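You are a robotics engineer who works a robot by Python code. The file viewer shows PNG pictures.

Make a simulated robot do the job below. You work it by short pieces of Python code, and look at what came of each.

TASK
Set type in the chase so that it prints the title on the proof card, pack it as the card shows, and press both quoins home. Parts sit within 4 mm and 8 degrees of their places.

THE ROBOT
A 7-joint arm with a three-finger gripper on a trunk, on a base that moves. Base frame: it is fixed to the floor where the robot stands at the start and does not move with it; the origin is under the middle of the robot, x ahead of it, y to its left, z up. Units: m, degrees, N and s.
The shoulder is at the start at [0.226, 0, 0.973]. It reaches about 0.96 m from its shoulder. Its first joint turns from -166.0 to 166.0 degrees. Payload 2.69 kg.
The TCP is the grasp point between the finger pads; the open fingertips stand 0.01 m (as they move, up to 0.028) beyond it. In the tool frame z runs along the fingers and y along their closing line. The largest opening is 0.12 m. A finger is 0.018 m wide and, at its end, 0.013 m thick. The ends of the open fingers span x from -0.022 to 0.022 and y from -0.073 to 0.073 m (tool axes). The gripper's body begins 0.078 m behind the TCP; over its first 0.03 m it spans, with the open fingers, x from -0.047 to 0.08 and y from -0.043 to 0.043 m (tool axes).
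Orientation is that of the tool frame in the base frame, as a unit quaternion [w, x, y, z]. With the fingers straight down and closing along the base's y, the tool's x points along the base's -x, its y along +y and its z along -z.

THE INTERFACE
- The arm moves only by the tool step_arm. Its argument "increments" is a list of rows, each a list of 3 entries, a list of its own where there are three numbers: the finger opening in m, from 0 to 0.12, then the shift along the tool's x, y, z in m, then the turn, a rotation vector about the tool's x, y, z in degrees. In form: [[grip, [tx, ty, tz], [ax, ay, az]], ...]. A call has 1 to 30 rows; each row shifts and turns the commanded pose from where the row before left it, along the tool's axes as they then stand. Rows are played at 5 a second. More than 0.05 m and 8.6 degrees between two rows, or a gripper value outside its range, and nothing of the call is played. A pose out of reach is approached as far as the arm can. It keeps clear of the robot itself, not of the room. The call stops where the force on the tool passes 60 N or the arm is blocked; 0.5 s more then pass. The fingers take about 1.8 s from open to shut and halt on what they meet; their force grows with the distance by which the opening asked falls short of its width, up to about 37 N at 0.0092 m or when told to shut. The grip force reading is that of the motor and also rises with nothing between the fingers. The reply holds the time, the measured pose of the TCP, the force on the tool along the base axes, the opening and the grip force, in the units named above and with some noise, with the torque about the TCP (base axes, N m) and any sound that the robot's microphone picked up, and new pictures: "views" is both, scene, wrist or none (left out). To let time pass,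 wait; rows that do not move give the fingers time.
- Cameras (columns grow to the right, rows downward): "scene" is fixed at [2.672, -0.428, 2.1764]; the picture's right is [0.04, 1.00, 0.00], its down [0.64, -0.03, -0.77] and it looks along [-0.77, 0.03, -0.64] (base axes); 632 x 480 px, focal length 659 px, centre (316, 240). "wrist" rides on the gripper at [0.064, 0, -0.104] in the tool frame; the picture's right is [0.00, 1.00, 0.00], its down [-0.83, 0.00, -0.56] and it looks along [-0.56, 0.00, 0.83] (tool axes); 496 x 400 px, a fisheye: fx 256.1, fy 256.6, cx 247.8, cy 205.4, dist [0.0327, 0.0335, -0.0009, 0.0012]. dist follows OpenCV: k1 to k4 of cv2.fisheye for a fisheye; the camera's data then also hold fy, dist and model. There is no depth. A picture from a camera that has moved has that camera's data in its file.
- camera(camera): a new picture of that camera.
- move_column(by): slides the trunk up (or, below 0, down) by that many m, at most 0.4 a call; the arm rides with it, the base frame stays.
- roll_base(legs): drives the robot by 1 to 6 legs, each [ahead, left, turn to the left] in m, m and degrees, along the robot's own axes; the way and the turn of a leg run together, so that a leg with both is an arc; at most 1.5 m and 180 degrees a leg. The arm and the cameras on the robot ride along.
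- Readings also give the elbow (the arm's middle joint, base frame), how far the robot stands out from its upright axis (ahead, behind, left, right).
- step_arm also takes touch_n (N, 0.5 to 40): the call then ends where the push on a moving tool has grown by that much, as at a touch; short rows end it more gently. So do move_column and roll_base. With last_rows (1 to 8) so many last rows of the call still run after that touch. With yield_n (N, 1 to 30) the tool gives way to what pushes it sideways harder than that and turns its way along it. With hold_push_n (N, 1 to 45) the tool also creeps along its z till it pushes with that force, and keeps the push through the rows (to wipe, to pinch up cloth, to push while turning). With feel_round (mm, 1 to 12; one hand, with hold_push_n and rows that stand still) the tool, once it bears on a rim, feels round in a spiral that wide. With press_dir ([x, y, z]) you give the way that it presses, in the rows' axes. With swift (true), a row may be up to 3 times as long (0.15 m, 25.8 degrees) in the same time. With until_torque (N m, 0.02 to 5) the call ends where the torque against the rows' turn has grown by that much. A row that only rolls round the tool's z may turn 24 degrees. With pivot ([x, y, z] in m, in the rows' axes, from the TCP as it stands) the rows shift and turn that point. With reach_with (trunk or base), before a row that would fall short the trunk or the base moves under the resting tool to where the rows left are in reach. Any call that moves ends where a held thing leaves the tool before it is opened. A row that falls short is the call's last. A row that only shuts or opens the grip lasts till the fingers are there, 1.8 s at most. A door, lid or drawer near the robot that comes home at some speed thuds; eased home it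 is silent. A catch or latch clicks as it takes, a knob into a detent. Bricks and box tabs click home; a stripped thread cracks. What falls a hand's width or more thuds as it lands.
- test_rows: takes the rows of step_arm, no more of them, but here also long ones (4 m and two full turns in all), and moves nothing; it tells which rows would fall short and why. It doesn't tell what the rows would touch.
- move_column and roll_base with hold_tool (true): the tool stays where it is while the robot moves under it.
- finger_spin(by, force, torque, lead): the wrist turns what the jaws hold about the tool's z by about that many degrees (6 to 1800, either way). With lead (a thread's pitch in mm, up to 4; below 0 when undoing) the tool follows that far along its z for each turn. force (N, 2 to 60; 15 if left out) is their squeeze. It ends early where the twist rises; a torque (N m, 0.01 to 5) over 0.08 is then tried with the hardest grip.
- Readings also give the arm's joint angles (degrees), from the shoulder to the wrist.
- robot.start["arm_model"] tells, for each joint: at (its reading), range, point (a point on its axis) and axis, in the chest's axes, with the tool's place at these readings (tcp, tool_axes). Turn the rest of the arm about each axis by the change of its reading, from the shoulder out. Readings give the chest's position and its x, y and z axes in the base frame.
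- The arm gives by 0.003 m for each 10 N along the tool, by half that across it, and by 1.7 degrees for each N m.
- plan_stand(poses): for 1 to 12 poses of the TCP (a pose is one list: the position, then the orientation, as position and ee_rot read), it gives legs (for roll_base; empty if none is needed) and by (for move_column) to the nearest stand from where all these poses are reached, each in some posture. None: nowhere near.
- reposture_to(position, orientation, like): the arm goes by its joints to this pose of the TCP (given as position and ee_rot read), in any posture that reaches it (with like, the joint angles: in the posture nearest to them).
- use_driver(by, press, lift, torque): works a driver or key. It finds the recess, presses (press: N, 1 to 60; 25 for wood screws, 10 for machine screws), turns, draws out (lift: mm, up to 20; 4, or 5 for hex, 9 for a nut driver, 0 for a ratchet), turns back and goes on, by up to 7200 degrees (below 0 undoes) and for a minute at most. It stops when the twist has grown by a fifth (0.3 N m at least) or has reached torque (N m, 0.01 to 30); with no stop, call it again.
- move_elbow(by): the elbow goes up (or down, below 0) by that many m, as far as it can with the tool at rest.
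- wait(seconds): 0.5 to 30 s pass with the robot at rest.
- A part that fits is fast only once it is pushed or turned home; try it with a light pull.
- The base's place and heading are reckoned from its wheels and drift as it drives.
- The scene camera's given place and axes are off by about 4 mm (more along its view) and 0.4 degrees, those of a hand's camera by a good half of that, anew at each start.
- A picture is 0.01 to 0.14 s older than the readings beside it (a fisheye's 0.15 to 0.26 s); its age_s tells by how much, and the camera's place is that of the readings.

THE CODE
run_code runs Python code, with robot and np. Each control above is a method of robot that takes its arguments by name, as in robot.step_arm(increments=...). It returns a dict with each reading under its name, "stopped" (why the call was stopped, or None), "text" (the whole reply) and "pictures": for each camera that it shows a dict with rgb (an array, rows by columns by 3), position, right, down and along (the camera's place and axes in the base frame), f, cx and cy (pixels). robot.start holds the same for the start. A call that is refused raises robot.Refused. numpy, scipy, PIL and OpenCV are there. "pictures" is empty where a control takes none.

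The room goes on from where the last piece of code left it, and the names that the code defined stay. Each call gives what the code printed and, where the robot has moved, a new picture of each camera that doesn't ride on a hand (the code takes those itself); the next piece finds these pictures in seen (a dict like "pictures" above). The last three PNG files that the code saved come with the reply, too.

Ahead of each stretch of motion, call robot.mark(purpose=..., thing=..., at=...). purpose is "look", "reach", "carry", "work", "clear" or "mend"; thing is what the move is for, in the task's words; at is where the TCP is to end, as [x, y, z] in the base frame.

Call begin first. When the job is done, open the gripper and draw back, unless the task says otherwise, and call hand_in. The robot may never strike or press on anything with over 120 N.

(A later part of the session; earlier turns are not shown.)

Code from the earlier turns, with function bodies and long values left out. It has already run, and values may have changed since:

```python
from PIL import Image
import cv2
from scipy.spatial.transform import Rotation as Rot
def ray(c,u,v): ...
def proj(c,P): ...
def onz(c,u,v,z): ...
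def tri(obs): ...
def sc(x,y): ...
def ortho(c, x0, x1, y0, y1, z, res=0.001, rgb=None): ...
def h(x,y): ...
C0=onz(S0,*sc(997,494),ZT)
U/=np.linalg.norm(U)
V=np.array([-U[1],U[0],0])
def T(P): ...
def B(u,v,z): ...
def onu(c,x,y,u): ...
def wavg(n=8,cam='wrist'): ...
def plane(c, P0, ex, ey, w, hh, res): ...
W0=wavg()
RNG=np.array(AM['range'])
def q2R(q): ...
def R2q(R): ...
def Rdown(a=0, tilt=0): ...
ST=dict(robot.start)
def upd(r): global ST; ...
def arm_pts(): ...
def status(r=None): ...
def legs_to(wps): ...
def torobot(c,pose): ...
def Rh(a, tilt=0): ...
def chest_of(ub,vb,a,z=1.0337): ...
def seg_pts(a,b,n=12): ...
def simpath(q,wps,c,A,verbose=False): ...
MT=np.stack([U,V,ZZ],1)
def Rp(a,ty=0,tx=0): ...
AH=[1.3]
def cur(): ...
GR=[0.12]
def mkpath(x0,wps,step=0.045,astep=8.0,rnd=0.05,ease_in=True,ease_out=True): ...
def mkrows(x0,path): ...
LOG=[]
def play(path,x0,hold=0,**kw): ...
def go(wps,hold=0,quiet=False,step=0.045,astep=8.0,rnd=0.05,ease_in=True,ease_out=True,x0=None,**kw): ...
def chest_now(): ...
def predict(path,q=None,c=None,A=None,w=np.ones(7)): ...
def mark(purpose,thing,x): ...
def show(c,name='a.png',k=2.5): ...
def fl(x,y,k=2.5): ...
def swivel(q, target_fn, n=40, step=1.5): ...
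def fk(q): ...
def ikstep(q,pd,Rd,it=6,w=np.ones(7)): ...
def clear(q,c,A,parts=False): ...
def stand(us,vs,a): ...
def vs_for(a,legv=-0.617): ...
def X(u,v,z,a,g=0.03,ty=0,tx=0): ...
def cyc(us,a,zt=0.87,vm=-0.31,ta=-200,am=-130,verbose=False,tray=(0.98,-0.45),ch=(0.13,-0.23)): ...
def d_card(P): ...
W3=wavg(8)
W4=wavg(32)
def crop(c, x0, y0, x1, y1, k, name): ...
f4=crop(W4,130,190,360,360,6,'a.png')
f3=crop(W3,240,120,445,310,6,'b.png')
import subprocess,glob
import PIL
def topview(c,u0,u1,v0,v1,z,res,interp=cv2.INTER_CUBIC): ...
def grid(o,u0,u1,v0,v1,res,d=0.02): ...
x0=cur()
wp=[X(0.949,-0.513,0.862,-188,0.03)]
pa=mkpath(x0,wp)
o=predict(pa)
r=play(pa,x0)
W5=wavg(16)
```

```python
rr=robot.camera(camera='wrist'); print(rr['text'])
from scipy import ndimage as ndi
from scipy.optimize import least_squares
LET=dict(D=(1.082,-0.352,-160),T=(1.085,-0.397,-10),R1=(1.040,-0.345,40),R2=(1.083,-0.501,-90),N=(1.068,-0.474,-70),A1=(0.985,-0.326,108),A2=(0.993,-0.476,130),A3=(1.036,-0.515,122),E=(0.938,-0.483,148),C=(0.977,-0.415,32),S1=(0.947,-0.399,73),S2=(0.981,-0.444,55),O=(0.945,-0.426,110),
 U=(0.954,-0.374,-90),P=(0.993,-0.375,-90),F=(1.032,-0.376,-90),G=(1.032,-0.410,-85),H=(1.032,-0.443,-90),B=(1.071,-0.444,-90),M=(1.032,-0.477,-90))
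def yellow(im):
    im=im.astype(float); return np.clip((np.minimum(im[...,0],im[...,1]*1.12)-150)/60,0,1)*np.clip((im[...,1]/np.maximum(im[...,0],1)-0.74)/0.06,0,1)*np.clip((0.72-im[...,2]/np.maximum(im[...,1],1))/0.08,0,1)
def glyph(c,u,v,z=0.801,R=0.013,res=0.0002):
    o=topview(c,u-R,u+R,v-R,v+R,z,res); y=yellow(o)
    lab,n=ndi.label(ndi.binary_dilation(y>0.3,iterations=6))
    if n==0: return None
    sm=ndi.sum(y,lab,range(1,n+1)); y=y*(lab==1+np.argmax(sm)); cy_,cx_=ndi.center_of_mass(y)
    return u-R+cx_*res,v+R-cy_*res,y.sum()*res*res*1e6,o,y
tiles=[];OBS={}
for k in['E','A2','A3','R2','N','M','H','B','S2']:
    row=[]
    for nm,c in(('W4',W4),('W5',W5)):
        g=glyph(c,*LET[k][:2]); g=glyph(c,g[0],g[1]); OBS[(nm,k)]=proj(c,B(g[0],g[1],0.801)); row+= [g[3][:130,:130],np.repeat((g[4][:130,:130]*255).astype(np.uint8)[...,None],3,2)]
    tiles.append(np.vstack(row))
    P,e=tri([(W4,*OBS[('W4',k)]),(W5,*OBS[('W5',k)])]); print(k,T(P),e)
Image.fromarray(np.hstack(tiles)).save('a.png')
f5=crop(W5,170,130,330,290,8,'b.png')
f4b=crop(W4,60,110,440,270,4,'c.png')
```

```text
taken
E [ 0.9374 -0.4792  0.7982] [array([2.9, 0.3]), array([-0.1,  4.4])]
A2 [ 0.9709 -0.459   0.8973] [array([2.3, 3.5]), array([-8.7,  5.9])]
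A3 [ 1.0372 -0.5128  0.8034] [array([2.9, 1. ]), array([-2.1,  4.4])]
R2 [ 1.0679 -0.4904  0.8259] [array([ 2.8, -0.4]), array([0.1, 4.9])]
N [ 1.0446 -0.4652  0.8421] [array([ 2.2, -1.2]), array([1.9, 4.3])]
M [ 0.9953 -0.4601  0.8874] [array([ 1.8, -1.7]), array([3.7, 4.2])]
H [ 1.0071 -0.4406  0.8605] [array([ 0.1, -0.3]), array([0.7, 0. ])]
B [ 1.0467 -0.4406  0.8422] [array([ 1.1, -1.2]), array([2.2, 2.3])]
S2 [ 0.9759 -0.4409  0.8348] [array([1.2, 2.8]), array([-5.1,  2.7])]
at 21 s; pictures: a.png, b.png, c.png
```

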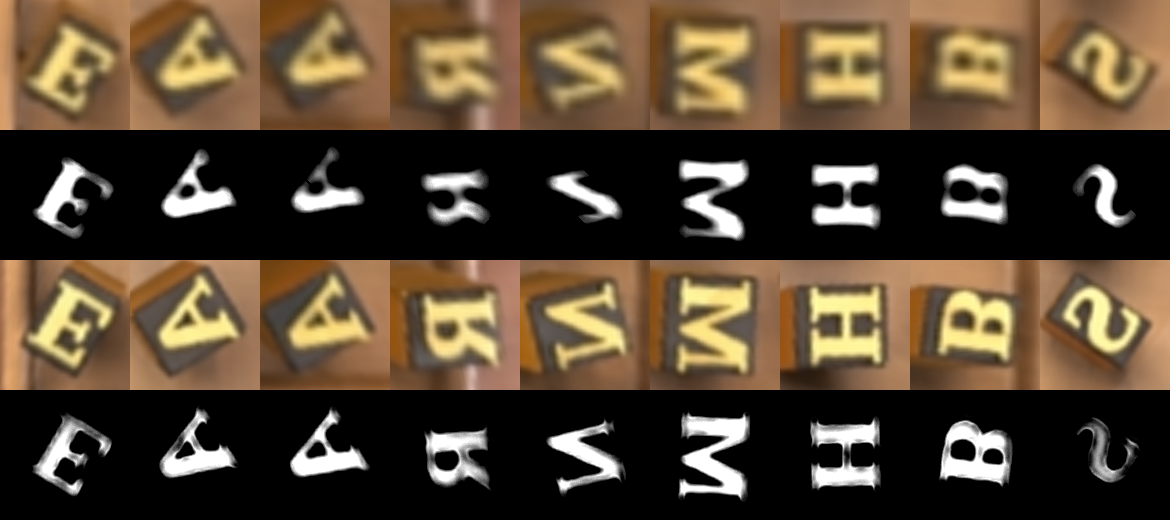

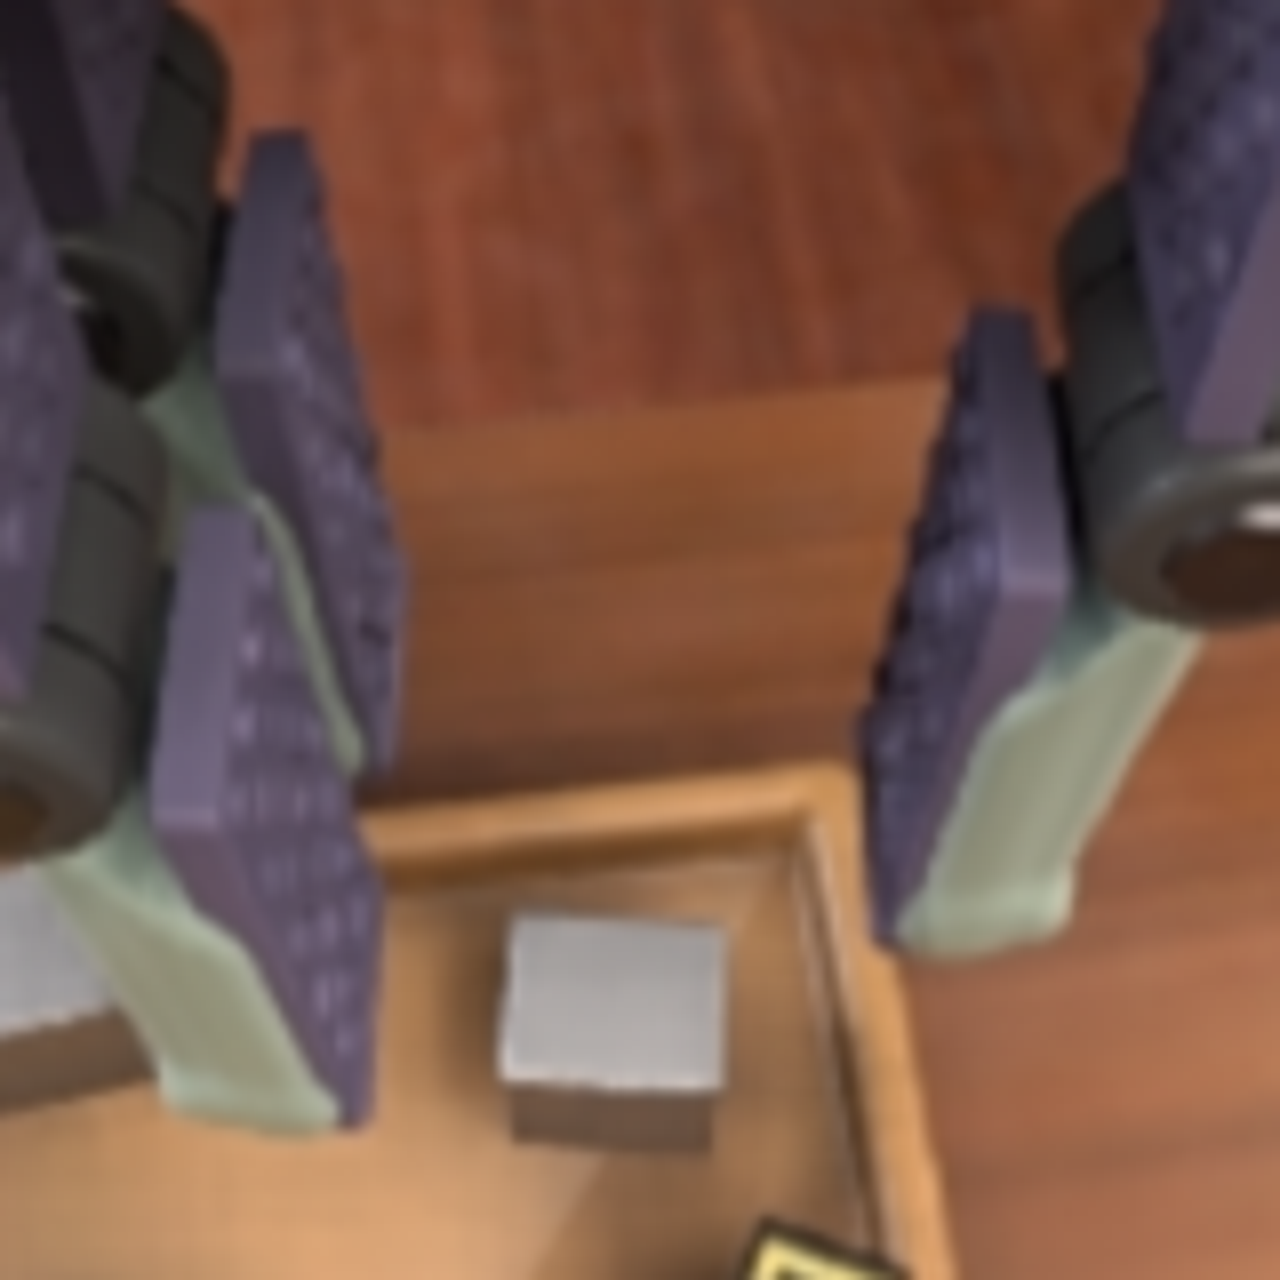

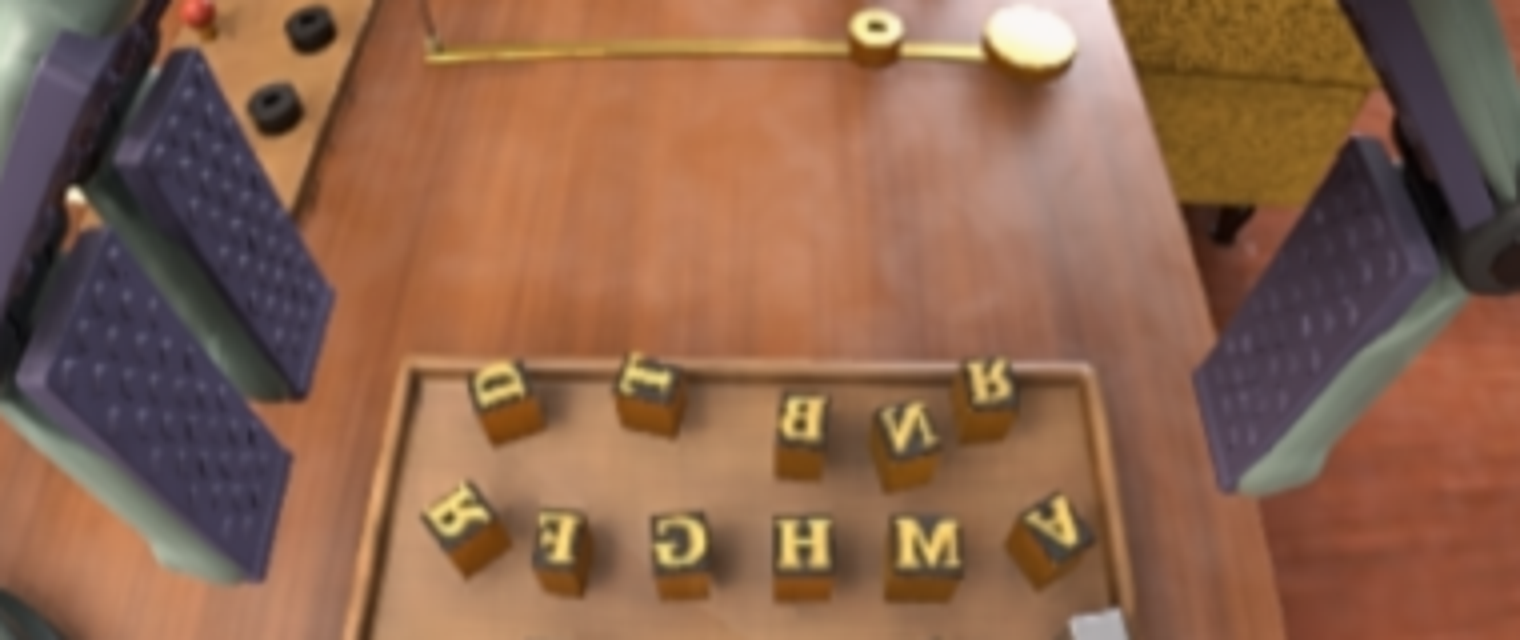

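```python
CAMP=np.array([0.064,0,-0.104])
# nominal camera axes in tool frame, from the start picture
Rt0=q2R(robot.start['ee_rot']); 
def camR(c): return np.stack([c['right'],c['down'],c['along']],1)
ang=np.arctan2(0.5571,0.8304); RC=np.array([[0,-np.cos(ang),-np.sin(ang)],[1,0,0],[0,-np.sin(ang),np.cos(ang)]])
print(Rt0.T@camR(W0), Rt0.T@(W0['position']-robot.start['position']))
def orth(R): u_,_,v_=np.linalg.svd(R); return u_@v_
def fix(c,par):
    R=orth(camR(c)); Rt=R@RC.T; c=dict(c)
    c['position']=np.array(c['position'])+Rt@par[:3]; R=Rt@Rot.from_rotvec(par[3:6]).as_matrix()@RC
    c['right'],c['down'],c['along']=R.T; return c
CT=dict(W4); CT['position']=CAMP; CT['right'],CT['down'],CT['along']=RC.T
FING=[(0,0.0299,[(0.022,1,f5(368,1128)),(0.004,1,f5(383,880)),(-0.004,1,f5(390,772)),(-0.022,1,f5(408,570)),(0.009,-1,f5(880,945)),(-0.009,-1,f5(860,712))]),
      (1,0.1186,[(0.022,1,f4b(262,580)),(0.004,1,f4b(292,457)),(-0.004,1,f4b(305,396)),(-0.022,1,f4b(334,292)),(0.009,-1,f4b(1222,490)),(-0.009,-1,f4b(1196,374))])]
VIEWS=dict(W4=W4,W5=W5)
def bundle(usef=True,verbose=True):
    names=sorted(set(k for _,k in OBS)); vn=list(VIEWS)
    def res(p):
        par=p[:6]; z=p[6]; r=[par[:3]/0.0025,par[3:]/np.radians(0.3)]
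        dv=p[9:9+3*len(vn)].reshape(-1,3); r.append(dv.ravel()/0.0004)
        cs={}
        for i,n in enumerate(vn):
            cs[n]=fix(VIEWS[n],par); cs[n]['position']=cs[n]['position']+dv[i]
        uv=p[9+3*len(vn):].reshape(-1,2)
        for (n,k),o in OBS.items(): r.append((proj(cs[n],B(*uv[names.index(k)],z))-o)/0.4)
        ct=fix(CT,par)
        if usef:
            for i,op,L_ in FING:
                for x,sg,o in L_: r.append((proj(ct,[x,sg*op/2,p[7+i]])-o)/0.7)
        r.append([(p[7]-0.027)/0.002,(p[8]-0.0105)/0.001])
        return np.concatenate(r)
    p0=np.r_[np.zeros(6),0.801,0.027,0.0105,np.zeros(3*len(vn)),np.array([LET[k][:2] for k in names]).ravel()]
    s_=least_squares(res,p0,x_scale=1e-3); p=s_.x; sd=np.sqrt(np.diag(np.linalg.inv(s_.jac.T@s_.jac)))
    if verbose:
        print('t mm',p[:3]*1e3,'rot',np.degrees(p[3:6]),'z',p[6:9],'cost',s_.cost,len(s_.fun)); print(' sd',sd[:3]*1e3,np.degrees(sd[3:6]),sd[6:9]); print(' dv',(p[9:9+3*len(vn)].reshape(-1,3)*1e3).round(1).tolist())
    return p,dict(zip(names,p[9+3*len(vn):].reshape(-1,2))),s_
p,UVs,s_=bundle(False); p,UVs,s_=bundle(True); print(s_.fun[-26:].round(1)); print(UVs)
```

```text
[[ 0.0052 -0.8304 -0.5571]
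 [ 1.      0.003   0.0048]
 [-0.0023 -0.5571  0.8304]] [ 0.0649 -0.0004 -0.1046]
t mm [-3.2651  0.8131 -0.0102] rot [-0.2652 -0.1212 -0.0211] z [0.8067 0.027  0.0105] cost 6.753671690125513 50
 sd [0.9967 1.0786 2.5   ] [0.2387 0.2455 0.2997] [0.0036 0.002  0.001 ]
 dv [[0.1, 0.0, -0.0], [-0.1, -0.0, 0.0]]
t mm [-4.6461 -1.1656  3.3207] rot [-0.4558  0.1772 -0.3626] z [0.8064 0.0267 0.0101] cost 73.26610026317589 74
 sd [0.4249 0.5298 0.8921] [0.1718 0.1689 0.1509] [0.0023 0.0009 0.0008]
 dv [[-0.2, 0.6, -0.2], [0.2, -0.6, 0.2]]
[-3.7 -0.7 -3.6  0.7 -3.5  0.3 -2.9  3.3  5.6 -0.1  4.1  0.8  0.7 -2.3  0.7  0.7  0.5 -1.9  0.2  0.3 -0.5 -0.8  0.6  1.4 -0.2 -0.4]
{'A2': array([ 0.9945, -0.4744]), 'A3': array([ 1.0363, -0.5114]), 'B': array([ 1.0693, -0.4411]), 'E': array([ 0.9397, -0.4788]), 'H': array([ 1.0312, -0.441 ]), 'M': array([ 1.0313, -0.4736]), 'N': array([ 1.0667, -0.4707]), 'R2': array([ 1.0812, -0.4956]), 'S2': array([ 0.9824, -0.4422])}
at 21 s; pictures: none, as the robot has not moved
```

```python
ZPRI=[0.803,0.02]
def bundle(usef=True,verbose=True):
    names=sorted(set(k for _,k in OBS)); vn=list(VIEWS); N0=13
    def res(p):
        par=p[:6]; z=p[6]; r=[par[:3]/0.0025,par[3:]/np.radians(0.3),[(z-ZPRI[0])/ZPRI[1]]]
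        dv=p[N0:N0+3*len(vn)].reshape(-1,3); r.append(dv.ravel()/0.0004)
        cs={}
        for i,n in enumerate(vn):
            cs[n]=fix(VIEWS[n],par); cs[n]['position']=cs[n]['position']+dv[i]
        uv=p[N0+3*len(vn):].reshape(-1,2)
        for (n,k),o in OBS.items(): r.append((proj(cs[n],B(*uv[names.index(k)],z))-o)/0.4)
        ct=fix(CT,par)
        if usef:
            for i,op,L_ in FING:
                for x,sg,o in L_:
                    cen=0 if sg<0 else np.sign(x)*0.013; e=np.sign(x-cen)
                    r.append((proj(ct,[cen+(np.sign(cen)*p[12])+e*(0.009+p[11]),sg*(op/2+p[9+i]),p[7+i]])-o)/0.7)
        r.append([(p[7]-0.027)/0.002,(p[8]-0.0105)/0.001,p[9]/0.003,p[10]/0.003,p[11]/0.001,p[12]/0.001])
        return np.concatenate(r)
    p0=np.r_[np.zeros(6),0.801,0.027,0.0105,np.zeros(4),np.zeros(3*len(vn)),np.array([LET[k][:2] for k in names]).ravel()]
    s_=least_squares(res,p0,x_scale=1e-3); p=s_.x; sd=np.sqrt(np.diag(np.linalg.inv(s_.jac.T@s_.jac)))
    if verbose:
        print('t mm',p[:3]*1e3,'rot',np.degrees(p[3:6]),'z',p[6:13],'cost',s_.cost,len(s_.fun)); print(' sd',sd[:3]*1e3,np.degrees(sd[3:6]),sd[6:13]); print(' dv',(p[N0:N0+3*len(vn)].reshape(-1,3)*1e3).round(1).tolist())
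    return p,dict(zip(names,p[N0+3*len(vn):].reshape(-1,2))),s_
p,UVs,s_=bundle(True); print(s_.fun[-30:].round(1))
PAR=p[:6].copy(); ZF=p[6]
c5=fix(W5,PAR); c4=fix(W4,PAR)
for z_ in(0.796,0.80,0.804):
    A_=np.array([T(onz(c5,*f5(*q),z_)) for q in[(513,913),(728,925),(722,1090),(498,1078)]])
    B_=np.array([T(onz(c4,*f4(*q),z_)) for q in[(1160,838),(1170,727),(1256,732),(1246,843)]])
    print(z_,A_.mean(0),B_.mean(0),np.linalg.norm(A_-np.roll(A_,1,0),axis=1),np.linalg.norm(B_-np.roll(B_,1,0),axis=1))
d=A_[0]-A_[1]+A_[3]-A_[2]; print(np.degrees(np.arctan2(-d[0],d[1])))
# heights from upright edges
def height(c,ptop,pbot,ztop):
    P=onz(c,*ptop,ztop); zs=np.arange(ztop-0.04,ztop,0.0001); e=[np.linalg.norm(proj(c,[P[0],P[1],z])-pbot) for z in zs]; return round(ztop-zs[np.argmin(e)],4),round(min(e),2)
print(height(c5,f5(498,1078),f5(513,1142),0.80),height(c5,f5(722,1090),f5(711,1152),0.80))
g5=crop(W5,45,240,300,400,5,'a.png')
```

```text
t mm [-3.811  -0.7695  2.2697] rot [-0.418   0.1025 -0.3126] z [ 0.8069  0.0277  0.01    0.0019  0.0005 -0.0003 -0.    ] cost 14.139345479631833 79
 sd [0.8553 0.5839 1.1558] [0.1887 0.2122 0.1564] [0.0025 0.0009 0.0009 0.0002 0.0006 0.0001 0.0002]
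 dv [[0.2, 0.4, -0.1], [-0.2, -0.4, 0.1]]
[-0.1  0.3 -0.1 -0.6 -0.2  0.1  0.4  1.1  0.7  0.3 -0.6 -1.  -0.4 -0.6  0.1  0.3 -0.4 -1.1 -0.1 -0.6 -0.8  0.7 -0.1  0.8  0.4 -0.5  0.6  0.2 -0.3
 -0. ]
0.796 [ 0.9499 -0.5114  0.796 ] [ 0.952  -0.5124  0.796 ] [0.0152 0.0189 0.0151 0.019 ] [0.015  0.019  0.0153 0.0191]
0.8 [ 0.95 -0.51  0.8 ] [ 0.9517 -0.5112  0.8   ] [0.0149 0.0184 0.0148 0.0185] [0.0147 0.0187 0.0151 0.0188]
0.804 [ 0.9501 -0.5086  0.804 ] [ 0.9513 -0.51    0.804 ] [0.0145 0.018  0.0144 0.0181] [0.0145 0.0184 0.0149 0.0185]
-101.01276077793143
(np.float64(0.0195), np.float64(0.19)) (np.float64(0.0192), np.float64(0.43))
at 21 s; pictures: a.png
```

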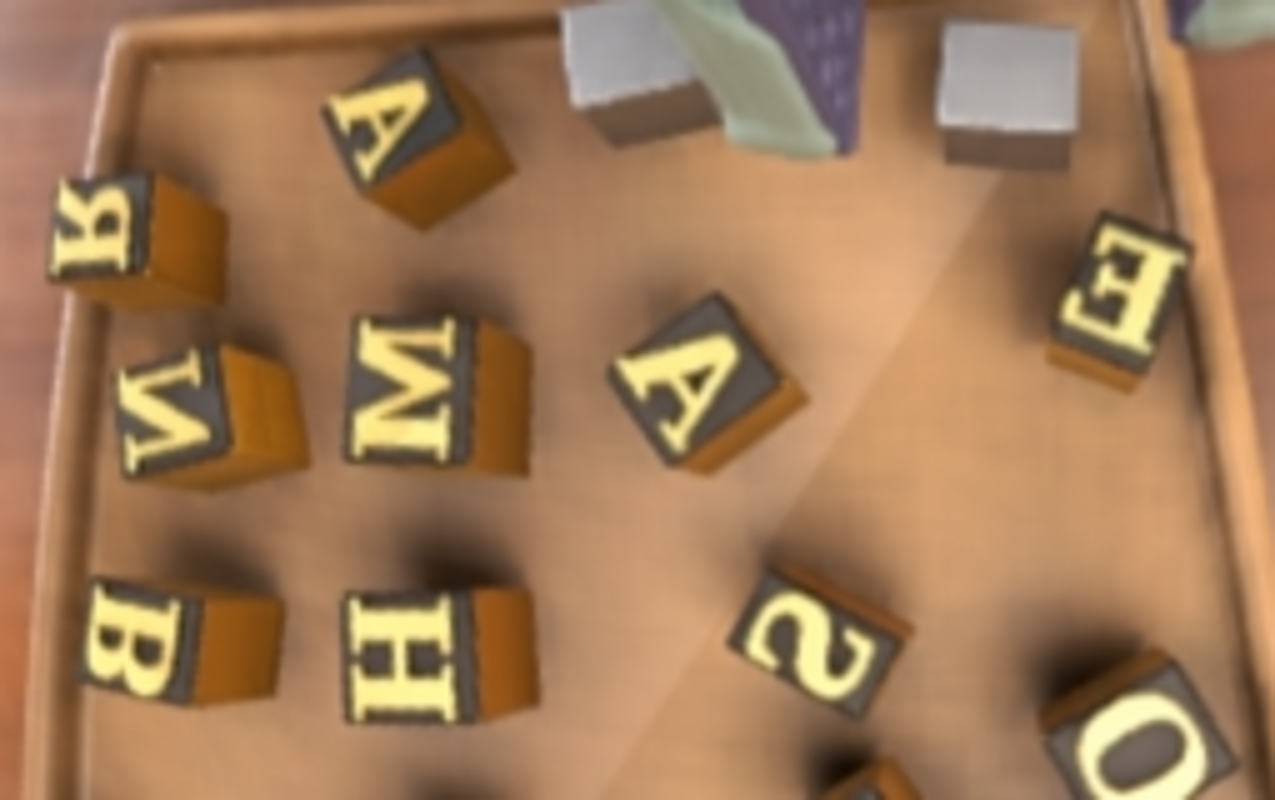

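```python
def tcp_of(c):
    Rt=orth(camR(c))@RC.T; return T(np.array(c['position'])-Rt@CAMP), np.degrees(Rot.from_matrix(Rh(AH[0]).T@MT.T@Rt).as_rotvec())
print(tcp_of(W5), cur())
print('letter heights',height(c5,g5(470,465),g5(528,477),0.805),height(c5,g5(474,318),g5(530,337),0.805),height(c5,g5(365,196),g5(424,229),0.805),height(c5,g5(463,122),g5(516,172),0.805),height(c5,g5(232,446),g5(310,466),0.805))
wp=[X(0.950,-0.5095,0.824,-191,0.028)]
r=go(wp,step=0.02)
W6=wavg(16); print(tcp_of(W6)); f6=crop(W6,170,150,330,310,7,'a.png')
```

```text
(array([ 0.9486, -0.5105,  0.8616]), array([-0.084 ,  0.374 , -0.1719])) [   0.9501   -0.5097    0.8622 -188.0993   -0.1881   -0.174     0.03  ]
letter heights (np.float64(0.0206), np.float64(0.36)) (np.float64(0.0198), np.float64(1.17)) (np.float64(0.0192), np.float64(0.43)) (np.float64(0.0221), np.float64(0.97)) (np.float64(0.0213), np.float64(1.04))
t 22.0 stop None TCP [ 0.9494 -0.5115  0.8235] a 169.0 tilt 0.4 open 0.0278 gf 0.0 F [0.6, 0.9, 0.3]
  q [91.8, 100.6, -93.0, 113.7, -81.2, 83.4, -2.7] elbow [ 0.8327 -0.8494  1.0977] sh [ 0.5271 -0.6669  1.0323] base [ 0.3985 -0.8519] -34.5
(array([ 0.9481, -0.5114,  0.8239]), array([ 0.3442, -0.1988, -0.2353]))
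at 22 s; pictures: scene, a.png
```

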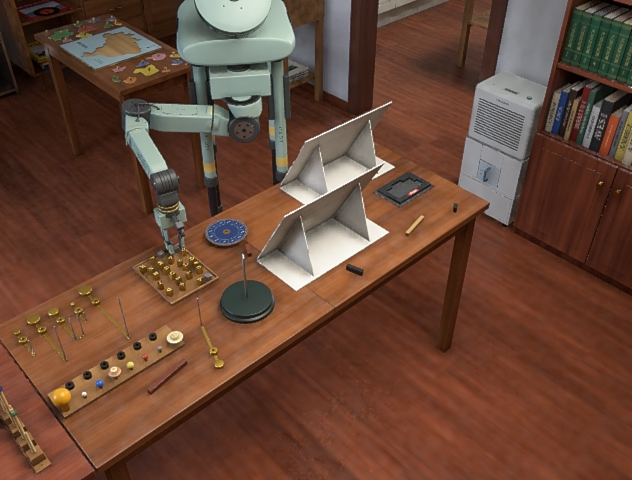

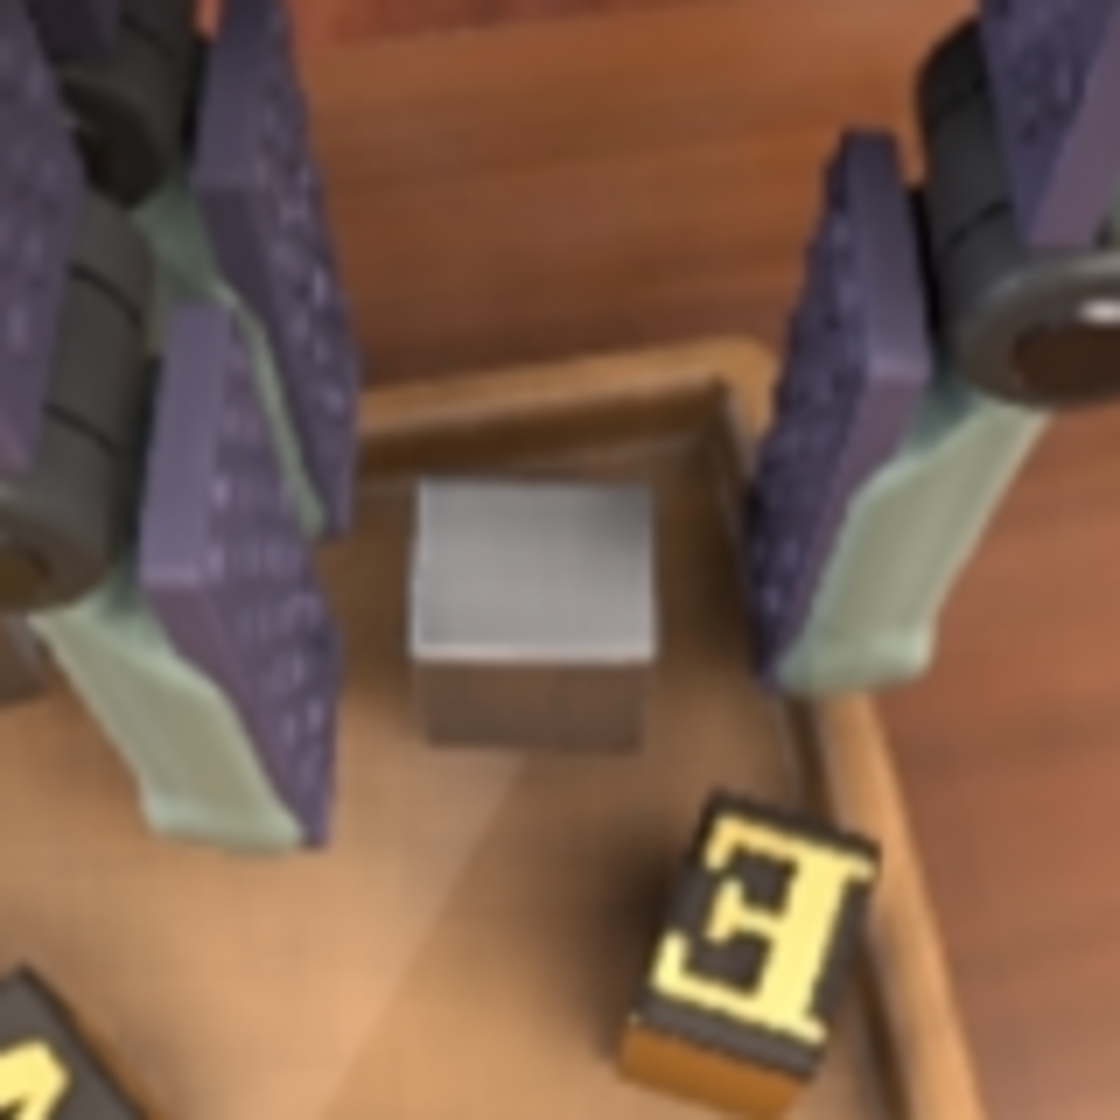

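```python
ps=[robot.camera(camera='wrist')['pictures']['wrist'] for _ in range(5)]
for c in ps: print(c['position'],c['along'],c['right'],c['age_s'])
print(ST['position'],ST['ee_rot'])
def addview(n,c,keys):
    VIEWS[n]=c; cf=fix(c,PAR)
    for k in keys:
        g=glyph(cf,*(UVs[k] if k in UVs else LET[k][:2]),z=ZF,R=0.011); g=glyph(cf,g[0],g[1],z=ZF,R=0.011); OBS[(n,k)]=proj(cf,B(g[0],g[1],ZF))
def yellow(im):
    im=im.astype(float); g=im[...,1]; hi=np.percentile(g,95)
    return np.clip((g-0.68*hi)/(0.2*hi),0,1)*np.clip((g/np.maximum(im[...,0],1)-0.76)/0.05,0,1)*np.clip((0.88-im[...,2]/np.maximum(g,1))/0.08,0,1)
show(W6,'a.png',2)
addview('W4',W4,['E','A2','A3','R2','N','M','H','B','S2']); addview('W5',W5,['E','A2','A3','R2','N','M','H','B','S2']); addview('W6',W6,['E','A2','A3','N','M','H','B','S2','R2'])
p,UVs,s_=bundle(True); PAR=p[:6].copy(); ZF=p[6]
print([(k,(proj(fix(VIEWS[k[0]],PAR),B(*UVs[k[1]],ZF))-o).round(1).tolist()) for k,o in OBS.items() if k[0]=='W6'])
ct=fix(CT,PAR); cs=[f6(*q) for q in[(418,482),(650,485),(657,659),(412,657)]]
for z_ in(0.018,0.020,0.022,0.024):
    A_=np.array([onz(ct,*q,z_) for q in cs]); print(z_,A_.mean(0),np.linalg.norm(A_-np.roll(A_,1,0),axis=1))
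c6=fix(W6,PAR); c5=fix(W5,PAR); c4=fix(W4,PAR)
for a_,b_,d_ in zip(cs,[(513,913),(728,925),(722,1090),(498,1078)],[(1256,732),(1246,843),(1160,838),(1170,727)]): 
    P,e=tri([(c6,*a_),(c5,*f5(*b_)),(c4,*f4(*d_))]); print(T(P),e)
```

```text
[ 1.0709 -0.7535  0.9277] [-0.4887 -0.2735 -0.8285] [ 0.4961 -0.8682 -0.006 ] 0.205
[ 1.0709 -0.7535  0.9277] [-0.4887 -0.2735 -0.8285] [ 0.4961 -0.8682 -0.006 ] 0.205
[ 1.0709 -0.7535  0.9277] [-0.4887 -0.2735 -0.8285] [ 0.4961 -0.8682 -0.006 ] 0.205
[ 1.0709 -0.7535  0.9277] [-0.4887 -0.2735 -0.8285] [ 0.4961 -0.8682 -0.006 ] 0.205
[ 1.0709 -0.7535  0.9277] [-0.4887 -0.2735 -0.8285] [ 0.4961 -0.8682 -0.006 ] 0.205
[1.0154, -0.7859, 0.8235] [-0.002, 0.967, 0.255, -0.003]
t mm [-3.7489 -0.2486  2.1097] rot [-0.2624  0.1156 -0.2075] z [ 0.8095  0.0278  0.01    0.0019  0.0006 -0.0003 -0.    ] cost 13.499009031716252 100
 sd [0.7564 0.5546 1.096 ] [0.1801 0.1921 0.1523] [0.0018 0.0009 0.0009 0.0002 0.0005 0.0001 0.0002]
 dv [[0.2, 0.7, -0.2], [-0.5, -0.4, 0.1], [0.3, -0.2, 0.1]]
[(('W6', 'E'), [0.8, 0.1]), (('W6', 'A2'), [0.8, -0.1]), (('W6', 'A3'), [0.6, 0.0]), (('W6', 'N'), [0.7, -0.1]), (('W6', 'M'), [1.0, -0.4]), (('W6', 'H'), [0.8, -0.2]), (('W6', 'B'), [0.7, -0.1]), (('W6', 'S2'), [0.9, -0.2]), (('W6', 'R2'), [0.6, -0.2])]
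0.018 [0.0033 0.0012 0.018 ] [0.0143 0.0176 0.0142 0.0176]
0.02 [0.0023 0.0012 0.02  ] [0.0146 0.0179 0.0145 0.0179]
0.022 [0.0014 0.0012 0.022 ] [0.0148 0.0182 0.0147 0.0182]
0.024 [0.0004 0.0013 0.024 ] [0.015  0.0185 0.0149 0.0185]
[ 0.9578 -0.5169  0.8074] [array([1.4, 0.6]), array([0.6, 1.2]), array([ 1.2, -1.1])]
[ 0.9403 -0.5138  0.8066] [array([0.7, 0.5]), array([0.5, 1.2]), array([ 1.1, -0.7])]
[ 0.9427 -0.4999  0.8059] [array([0.6, 0.3]), array([0. , 1.2]), array([ 1. , -0.3])]
[ 0.9602 -0.5025  0.8079] [array([1. , 0.4]), array([0., 1.]), array([ 0.9, -0.5])]
at 22 s; pictures: a.png
```

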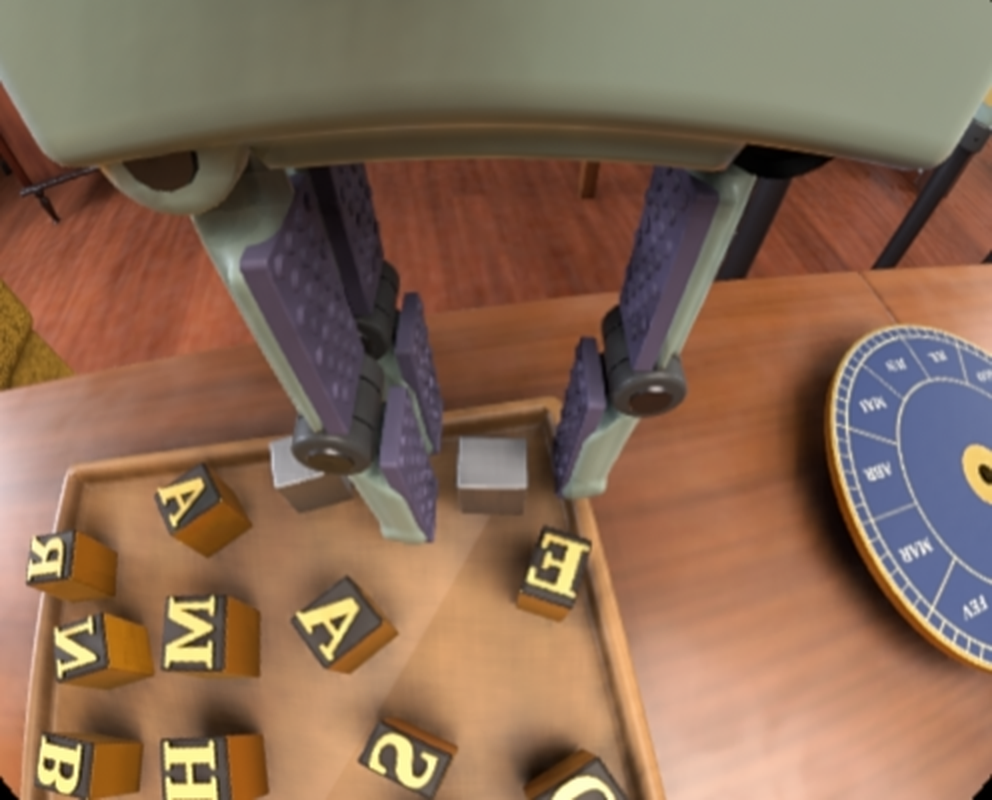

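```python
x=cur(); print(x)
mark('reach','space',x)
r=upd(robot.step_arm(increments=[[0.024,[0,0.001,-0.002],[0,0,0]],[0.013,[0,0,0],[0,0,0]],[0.013,[0,0,0],[0,0,0]]])); GR[0]=0.013; status(r); print(r['text'])
W7=wavg(16); print(tcp_of(W7)); f7=crop(W7,170,150,330,310,7,'a.png')
```

```text
[   0.9494   -0.5115    0.8235 -190.9642    0.274     0.3092    0.028 ]
t 22.9 stop None TCP [ 0.9501 -0.5127  0.8252] a 169.0 tilt 0.4 open 0.0182 gf 17.2 F [-0.4, 1.0, 0.3]
  q [92.1, 100.7, -92.8, 113.8, -81.0, 83.5, -2.9] elbow [ 0.8325 -0.8538  1.0986] sh [ 0.5271 -0.6669  1.0323] base [ 0.3985 -0.8519] -34.5
time_s: 22.9
position: [1.015, -0.7872, 0.8252]
ee_rot: [-0.002, 0.967, 0.255, -0.003]
wrist_force: [-0.4, 1.0, 0.3]
mean force: [0.48, -0.12, -0.13]
ft_torque: [-0.02, 0.03, -0.02]
opening: 0.0182
grasp_force: 17.2
joint angles: [92.1, 100.7, -92.8, 113.8, -81.0, 83.5, -2.9]
elbow: [0.6793, -0.9194, 1.0986]
joints allow a turn about the tool's z of: [170.0, -170.0]
trunk travel left (down, up): [-0.61, 0.003]
robot x, y, heading: [0.3988, -0.5882, 6.0]
stands out: [0.679, 0.306, 0.306, 0.423]
chest position: [0.5235, -0.5758, 1.0323]
chest axes: [[0.995, 0.0997, 0.0], [-0.0997, 0.995, 0.0], [0.0, 0.0, 1.0]]
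(array([ 0.9489, -0.5133,  0.8244]), array([ 0.2562, -0.2454, -0.1464]))
at 23 s; pictures: scene, a.png
```

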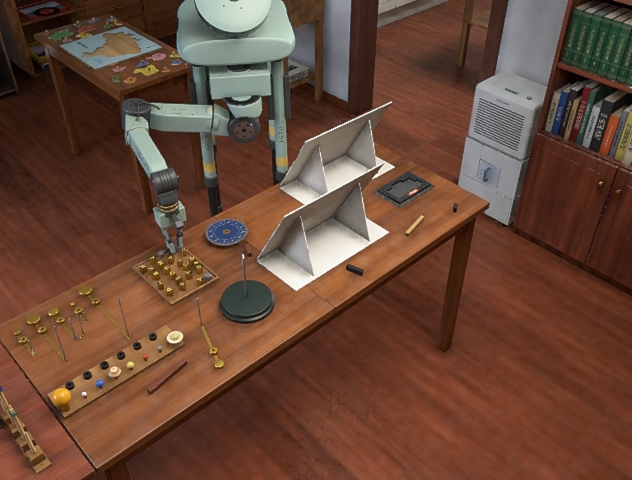

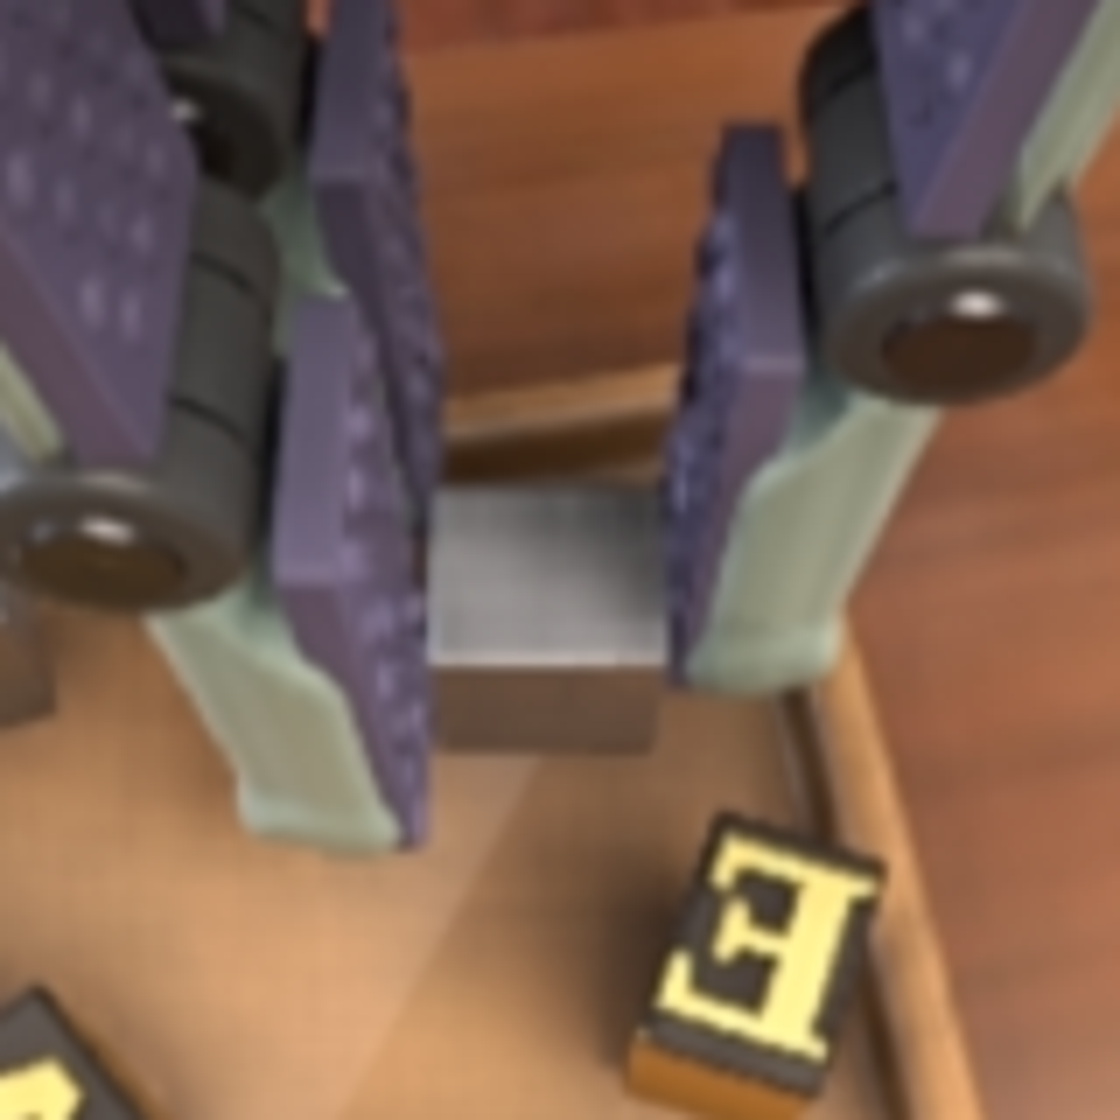

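```python
def ikstep2(q,pd,Rd,m,k):
    # least motion plus a push away from near limits
    p,R,pts,ax=fk(q); J=np.vstack([np.cross(ax,p-pts).T,ax.T]); nv=np.linalg.svd(J)[2][-1]
    g=np.maximum(0,RNG[:,0]+m-q)-np.maximum(0,q-(RNG[:,1]-m))
    q=q+nv*(nv@g)*k
    return ikstep(q,pd,Rd)
LIM=[12,0.5]
def predict(path,q=None,c=None,A=None,lim=None):
    if q is None: q=np.array(ST['joint angles'])
    if c is None: c,A=chest_now()
    m,k=LIM if lim is None else lim
    out=[]
    for x in path:
        q,e=ikstep2(q,A.T@(x[:3]-c),A.T@Rp(*x[3:6]),m,k); da,dh,dl,E=clear(q,c,A,True); out.append(np.r_[q,E,da,dh,dl,e])
    return np.array(out)
for m in(8,12,16,20):
    for k in(0.2,0.5,1.0):
        es=[]
        for q_,pa,st in LOG:
            o=predict(pa,q_,T(st['chest position']),MT.T@np.array(st['chest axes']).T,(m,k)); es.append(round(o[-1,2]-st['joint angles'][2],1))
        print(m,k,es)
x0=cur(); g=0.013
wp=[X(x0[0],x0[1],0.885,x0[3],g),X(0.68,-0.32,0.93,-250,g),X(0.42,-0.28,0.93,-270,g),X(0.17,-0.23,0.90,-270,g),X(0.17,-0.23,0.82,-270,g)]
pa=mkpath(x0,wp,rnd=[0.03,0.1,0.1,0.02])
print(np.c_[pa[:,:4],predict(pa,lim=(12,0.5))].round(2)); print(predict(pa,lim=(12,0))[-1].round(2))
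print(robot.test_rows(increments=mkrows(x0,pa))['text'])
```

```text
8 0.2 [np.float64(0.1), np.float64(7.8), np.float64(0.1), np.float64(0.2)]
8 0.5 [np.float64(-0.0), np.float64(5.9), np.float64(0.1), np.float64(0.2)]
8 1.0 [np.float64(-0.2), np.float64(4.5), np.float64(0.1), np.float64(0.2)]
12 0.2 [np.float64(0.0), np.float64(6.8), np.float64(0.1), np.float64(0.2)]
12 0.5 [np.float64(-0.2), np.float64(3.7), np.float64(0.1), np.float64(0.2)]
12 1.0 [np.float64(-0.3), np.float64(1.1), np.float64(0.1), np.float64(0.2)]
16 0.2 [np.float64(0.0), np.float64(5.2), np.float64(-0.0), np.float64(0.2)]
16 0.5 [np.float64(-0.2), np.float64(1.1), np.float64(-0.2), np.float64(0.2)]
16 1.0 [np.float64(-0.3), np.float64(-2.3), np.float64(-0.5), np.float64(0.2)]
20 0.2 [np.float64(0.0), np.float64(4.3), np.float64(-0.9), np.float64(0.2)]
20 0.5 [np.float64(-0.2), np.float64(-1.5), np.float64(-1.1), np.float64(0.2)]
20 1.0 [np.float64(-0.3), np.float64(-2.8), np.float64(-0.9), np.float64(0.2)]
[[   0.95   -0.51    0.85 -190.96   92.42  102.19  -90.42  113.45  -78.77   84.99   -3.35    0.83   -0.85    1.11    0.18    0.25   -0.01    0.  ]
 [   0.94   -0.5     0.88 -193.65   92.21  105.13  -86.28  114.16  -74.67   87.16    0.93    0.83   -0.85    1.13    0.18    0.25   -0.01    0.  ]
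 [   0.9    -0.48    0.89 -201.16   89.9   107.24  -85.12  118.01  -72.52   86.13   14.63    0.83   -0.83    1.14    0.18    0.22   -0.01    0.  ]
 [   0.87   -0.45    0.9  -208.77   86.76  109.48  -84.31  121.22  -70.43   84.67   28.52    0.83   -0.81    1.16    0.18    0.19   -0.      0.  ]
 [   0.83   -0.43    0.9  -216.39   82.86  111.98  -83.66  123.62  -68.21   83.     42.25    0.84   -0.79    1.17    0.18    0.16    0.01    0.  ]
 [   0.8    -0.4     0.91 -224.     78.23  114.74  -83.26  125.16  -65.9    81.15   55.74    0.84   -0.76    1.19    0.18    0.14    0.02    0.  ]
 [   0.76   -0.38    0.92 -231.62   72.85  117.16  -82.98  125.81  -63.84   79.69   69.1     0.84   -0.73    1.2     0.18    0.12    0.03    0.  ]
 [   0.73   -0.36    0.92 -238.91   66.97  119.2   -82.83  125.92  -62.08   78.58   82.11    0.84   -0.7     1.21    0.18    0.1     0.04    0.  ]
 [   0.69   -0.34    0.93 -245.34   60.88  120.79  -82.7   125.98  -60.7    77.73   94.46    0.84   -0.66    1.22    0.18    0.09    0.05    0.  ]
 [   0.65   -0.32    0.93 -250.84   54.59  121.94  -82.64  126.01  -59.69   77.11  106.09    0.83   -0.63    1.23    0.18    0.07    0.06    0.  ]
 [   0.61   -0.31    0.93 -255.28   48.11  122.69  -82.65  126.05  -59.07   76.65  116.9     0.82   -0.59    1.23    0.17    0.06    0.07    0.  ]
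 [   0.57   -0.3     0.93 -258.79   41.36  123.1   -82.83  125.96  -58.8    76.35  126.92    0.81   -0.56    1.23    0.15    0.06    0.07    0.  ]
 [   0.52   -0.3     0.93 -262.08   34.1   123.28  -83.44  125.15  -58.77   76.24  136.45    0.79   -0.53    1.23    0.13    0.05    0.08    0.  ]
 [   0.48   -0.29    0.93 -265.07   26.35  123.15  -84.56  123.46  -59.04   76.39  145.23    0.77   -0.49    1.23    0.13    0.05    0.08    0.  ]
 [   0.44   -0.28    0.93 -267.35   18.29  122.56  -86.13  120.92  -59.73   76.84  152.76    0.75   -0.46    1.23    0.13    0.04    0.08    0.  ]
 [   0.4    -0.27    0.93 -268.94   10.15  121.5   -88.    117.56  -60.76   77.56  158.89    0.72   -0.43    1.22    0.13    0.03    0.08    0.  ]
 [   0.35   -0.27    0.92 -269.8     2.11  120.04  -90.01  113.43  -62.05   78.51  163.48    0.69   -0.4     1.21    0.13    0.02    0.08    0.  ]
 [   0.31   -0.26    0.92 -270.     -5.73  118.54  -92.24  108.54  -63.27   79.37  166.39    0.65   -0.37    1.2     0.13    0.04    0.08    0.  ]
 [   0.27   -0.25    0.91 -270.    -13.35  117.06  -94.57  102.89  -64.28   80.17  168.12    0.61   -0.35    1.19    0.12    0.05    0.08    0.  ]
 [   0.23   -0.24    0.91 -270.    -20.83  115.54  -96.91   96.43  -65.07   81.02  168.93    0.57   -0.34    1.18    0.1     0.07    0.08    0.  ]
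 [   0.18   -0.23    0.9  -270.    -28.24  113.9   -99.23   89.11  -65.71   81.93  168.87    0.53   -0.33    1.17    0.08    0.1     0.08    0.  ]
 [   0.17   -0.23    0.87 -270.    -31.13  111.09 -102.46   87.61  -68.01   79.28  169.55    0.51   -0.33    1.15    0.06    0.11    0.08    0.  ]
 [   0.17   -0.23    0.84 -270.    -31.62  109.34 -104.99   88.33  -69.65   76.45  170.16    0.51   -0.32    1.14    0.06    0.1     0.08    0.  ]
 [   0.17   -0.23    0.82 -270.    -31.98  108.63 -106.5    88.54  -70.26   74.88  170.38    0.51   -0.32    1.14    0.05    0.1     0.08    0.  ]]
[ -32.81  111.04 -109.38   88.54  -67.39   72.52  169.43    0.51   -0.33    1.15    0.06    0.1     0.08    0.  ]
every row is in reach
at 23 s; pictures: scene
```

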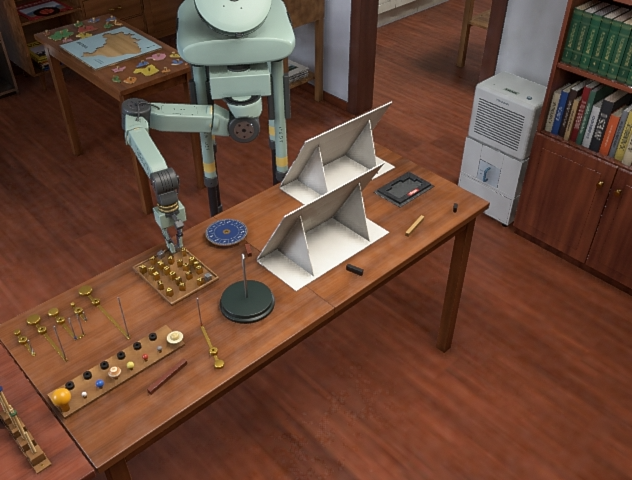

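```python
LIM[:]=[16,0.5]
x0=cur(); g=0.013
wp=[X(x0[0],x0[1],0.885,x0[3],g),X(0.70,-0.33,0.94,-248,g),X(0.52,-0.30,0.95,-266,g)]
pa=mkpath(x0,wp,rnd=[0.03,0.1]); o=predict(pa); print(o[-1].round(2),o[:,-4:].min(0))
mark('carry','space',X(0.2,-0.23,0.83,0)); r=play(pa,x0,hold=1); status(r)
W8=wavg(8); show(W8)
```

```text
[ 34.01 119.38 -78.25 124.56 -59.41  82.4  142.79   0.8   -0.52   1.22   0.14   0.06   0.08   0.  ] [ 0.1447  0.0637 -0.0148  0.    ]
t 26.2 stop None TCP [ 0.522  -0.2975  0.9474] a 94.3 tilt 0.5 open 0.0182 gf 17.7 F [-0.5, -1.1, -1.1]
  q [31.8, 111.1, -75.4, 124.7, -64.9, 89.5, 146.4] elbow [ 0.8188 -0.5048  1.1725] sh [ 0.5278 -0.6665  1.0336] base [ 0.3985 -0.8519] -34.5
at 26 s; pictures: scene, a.png
```

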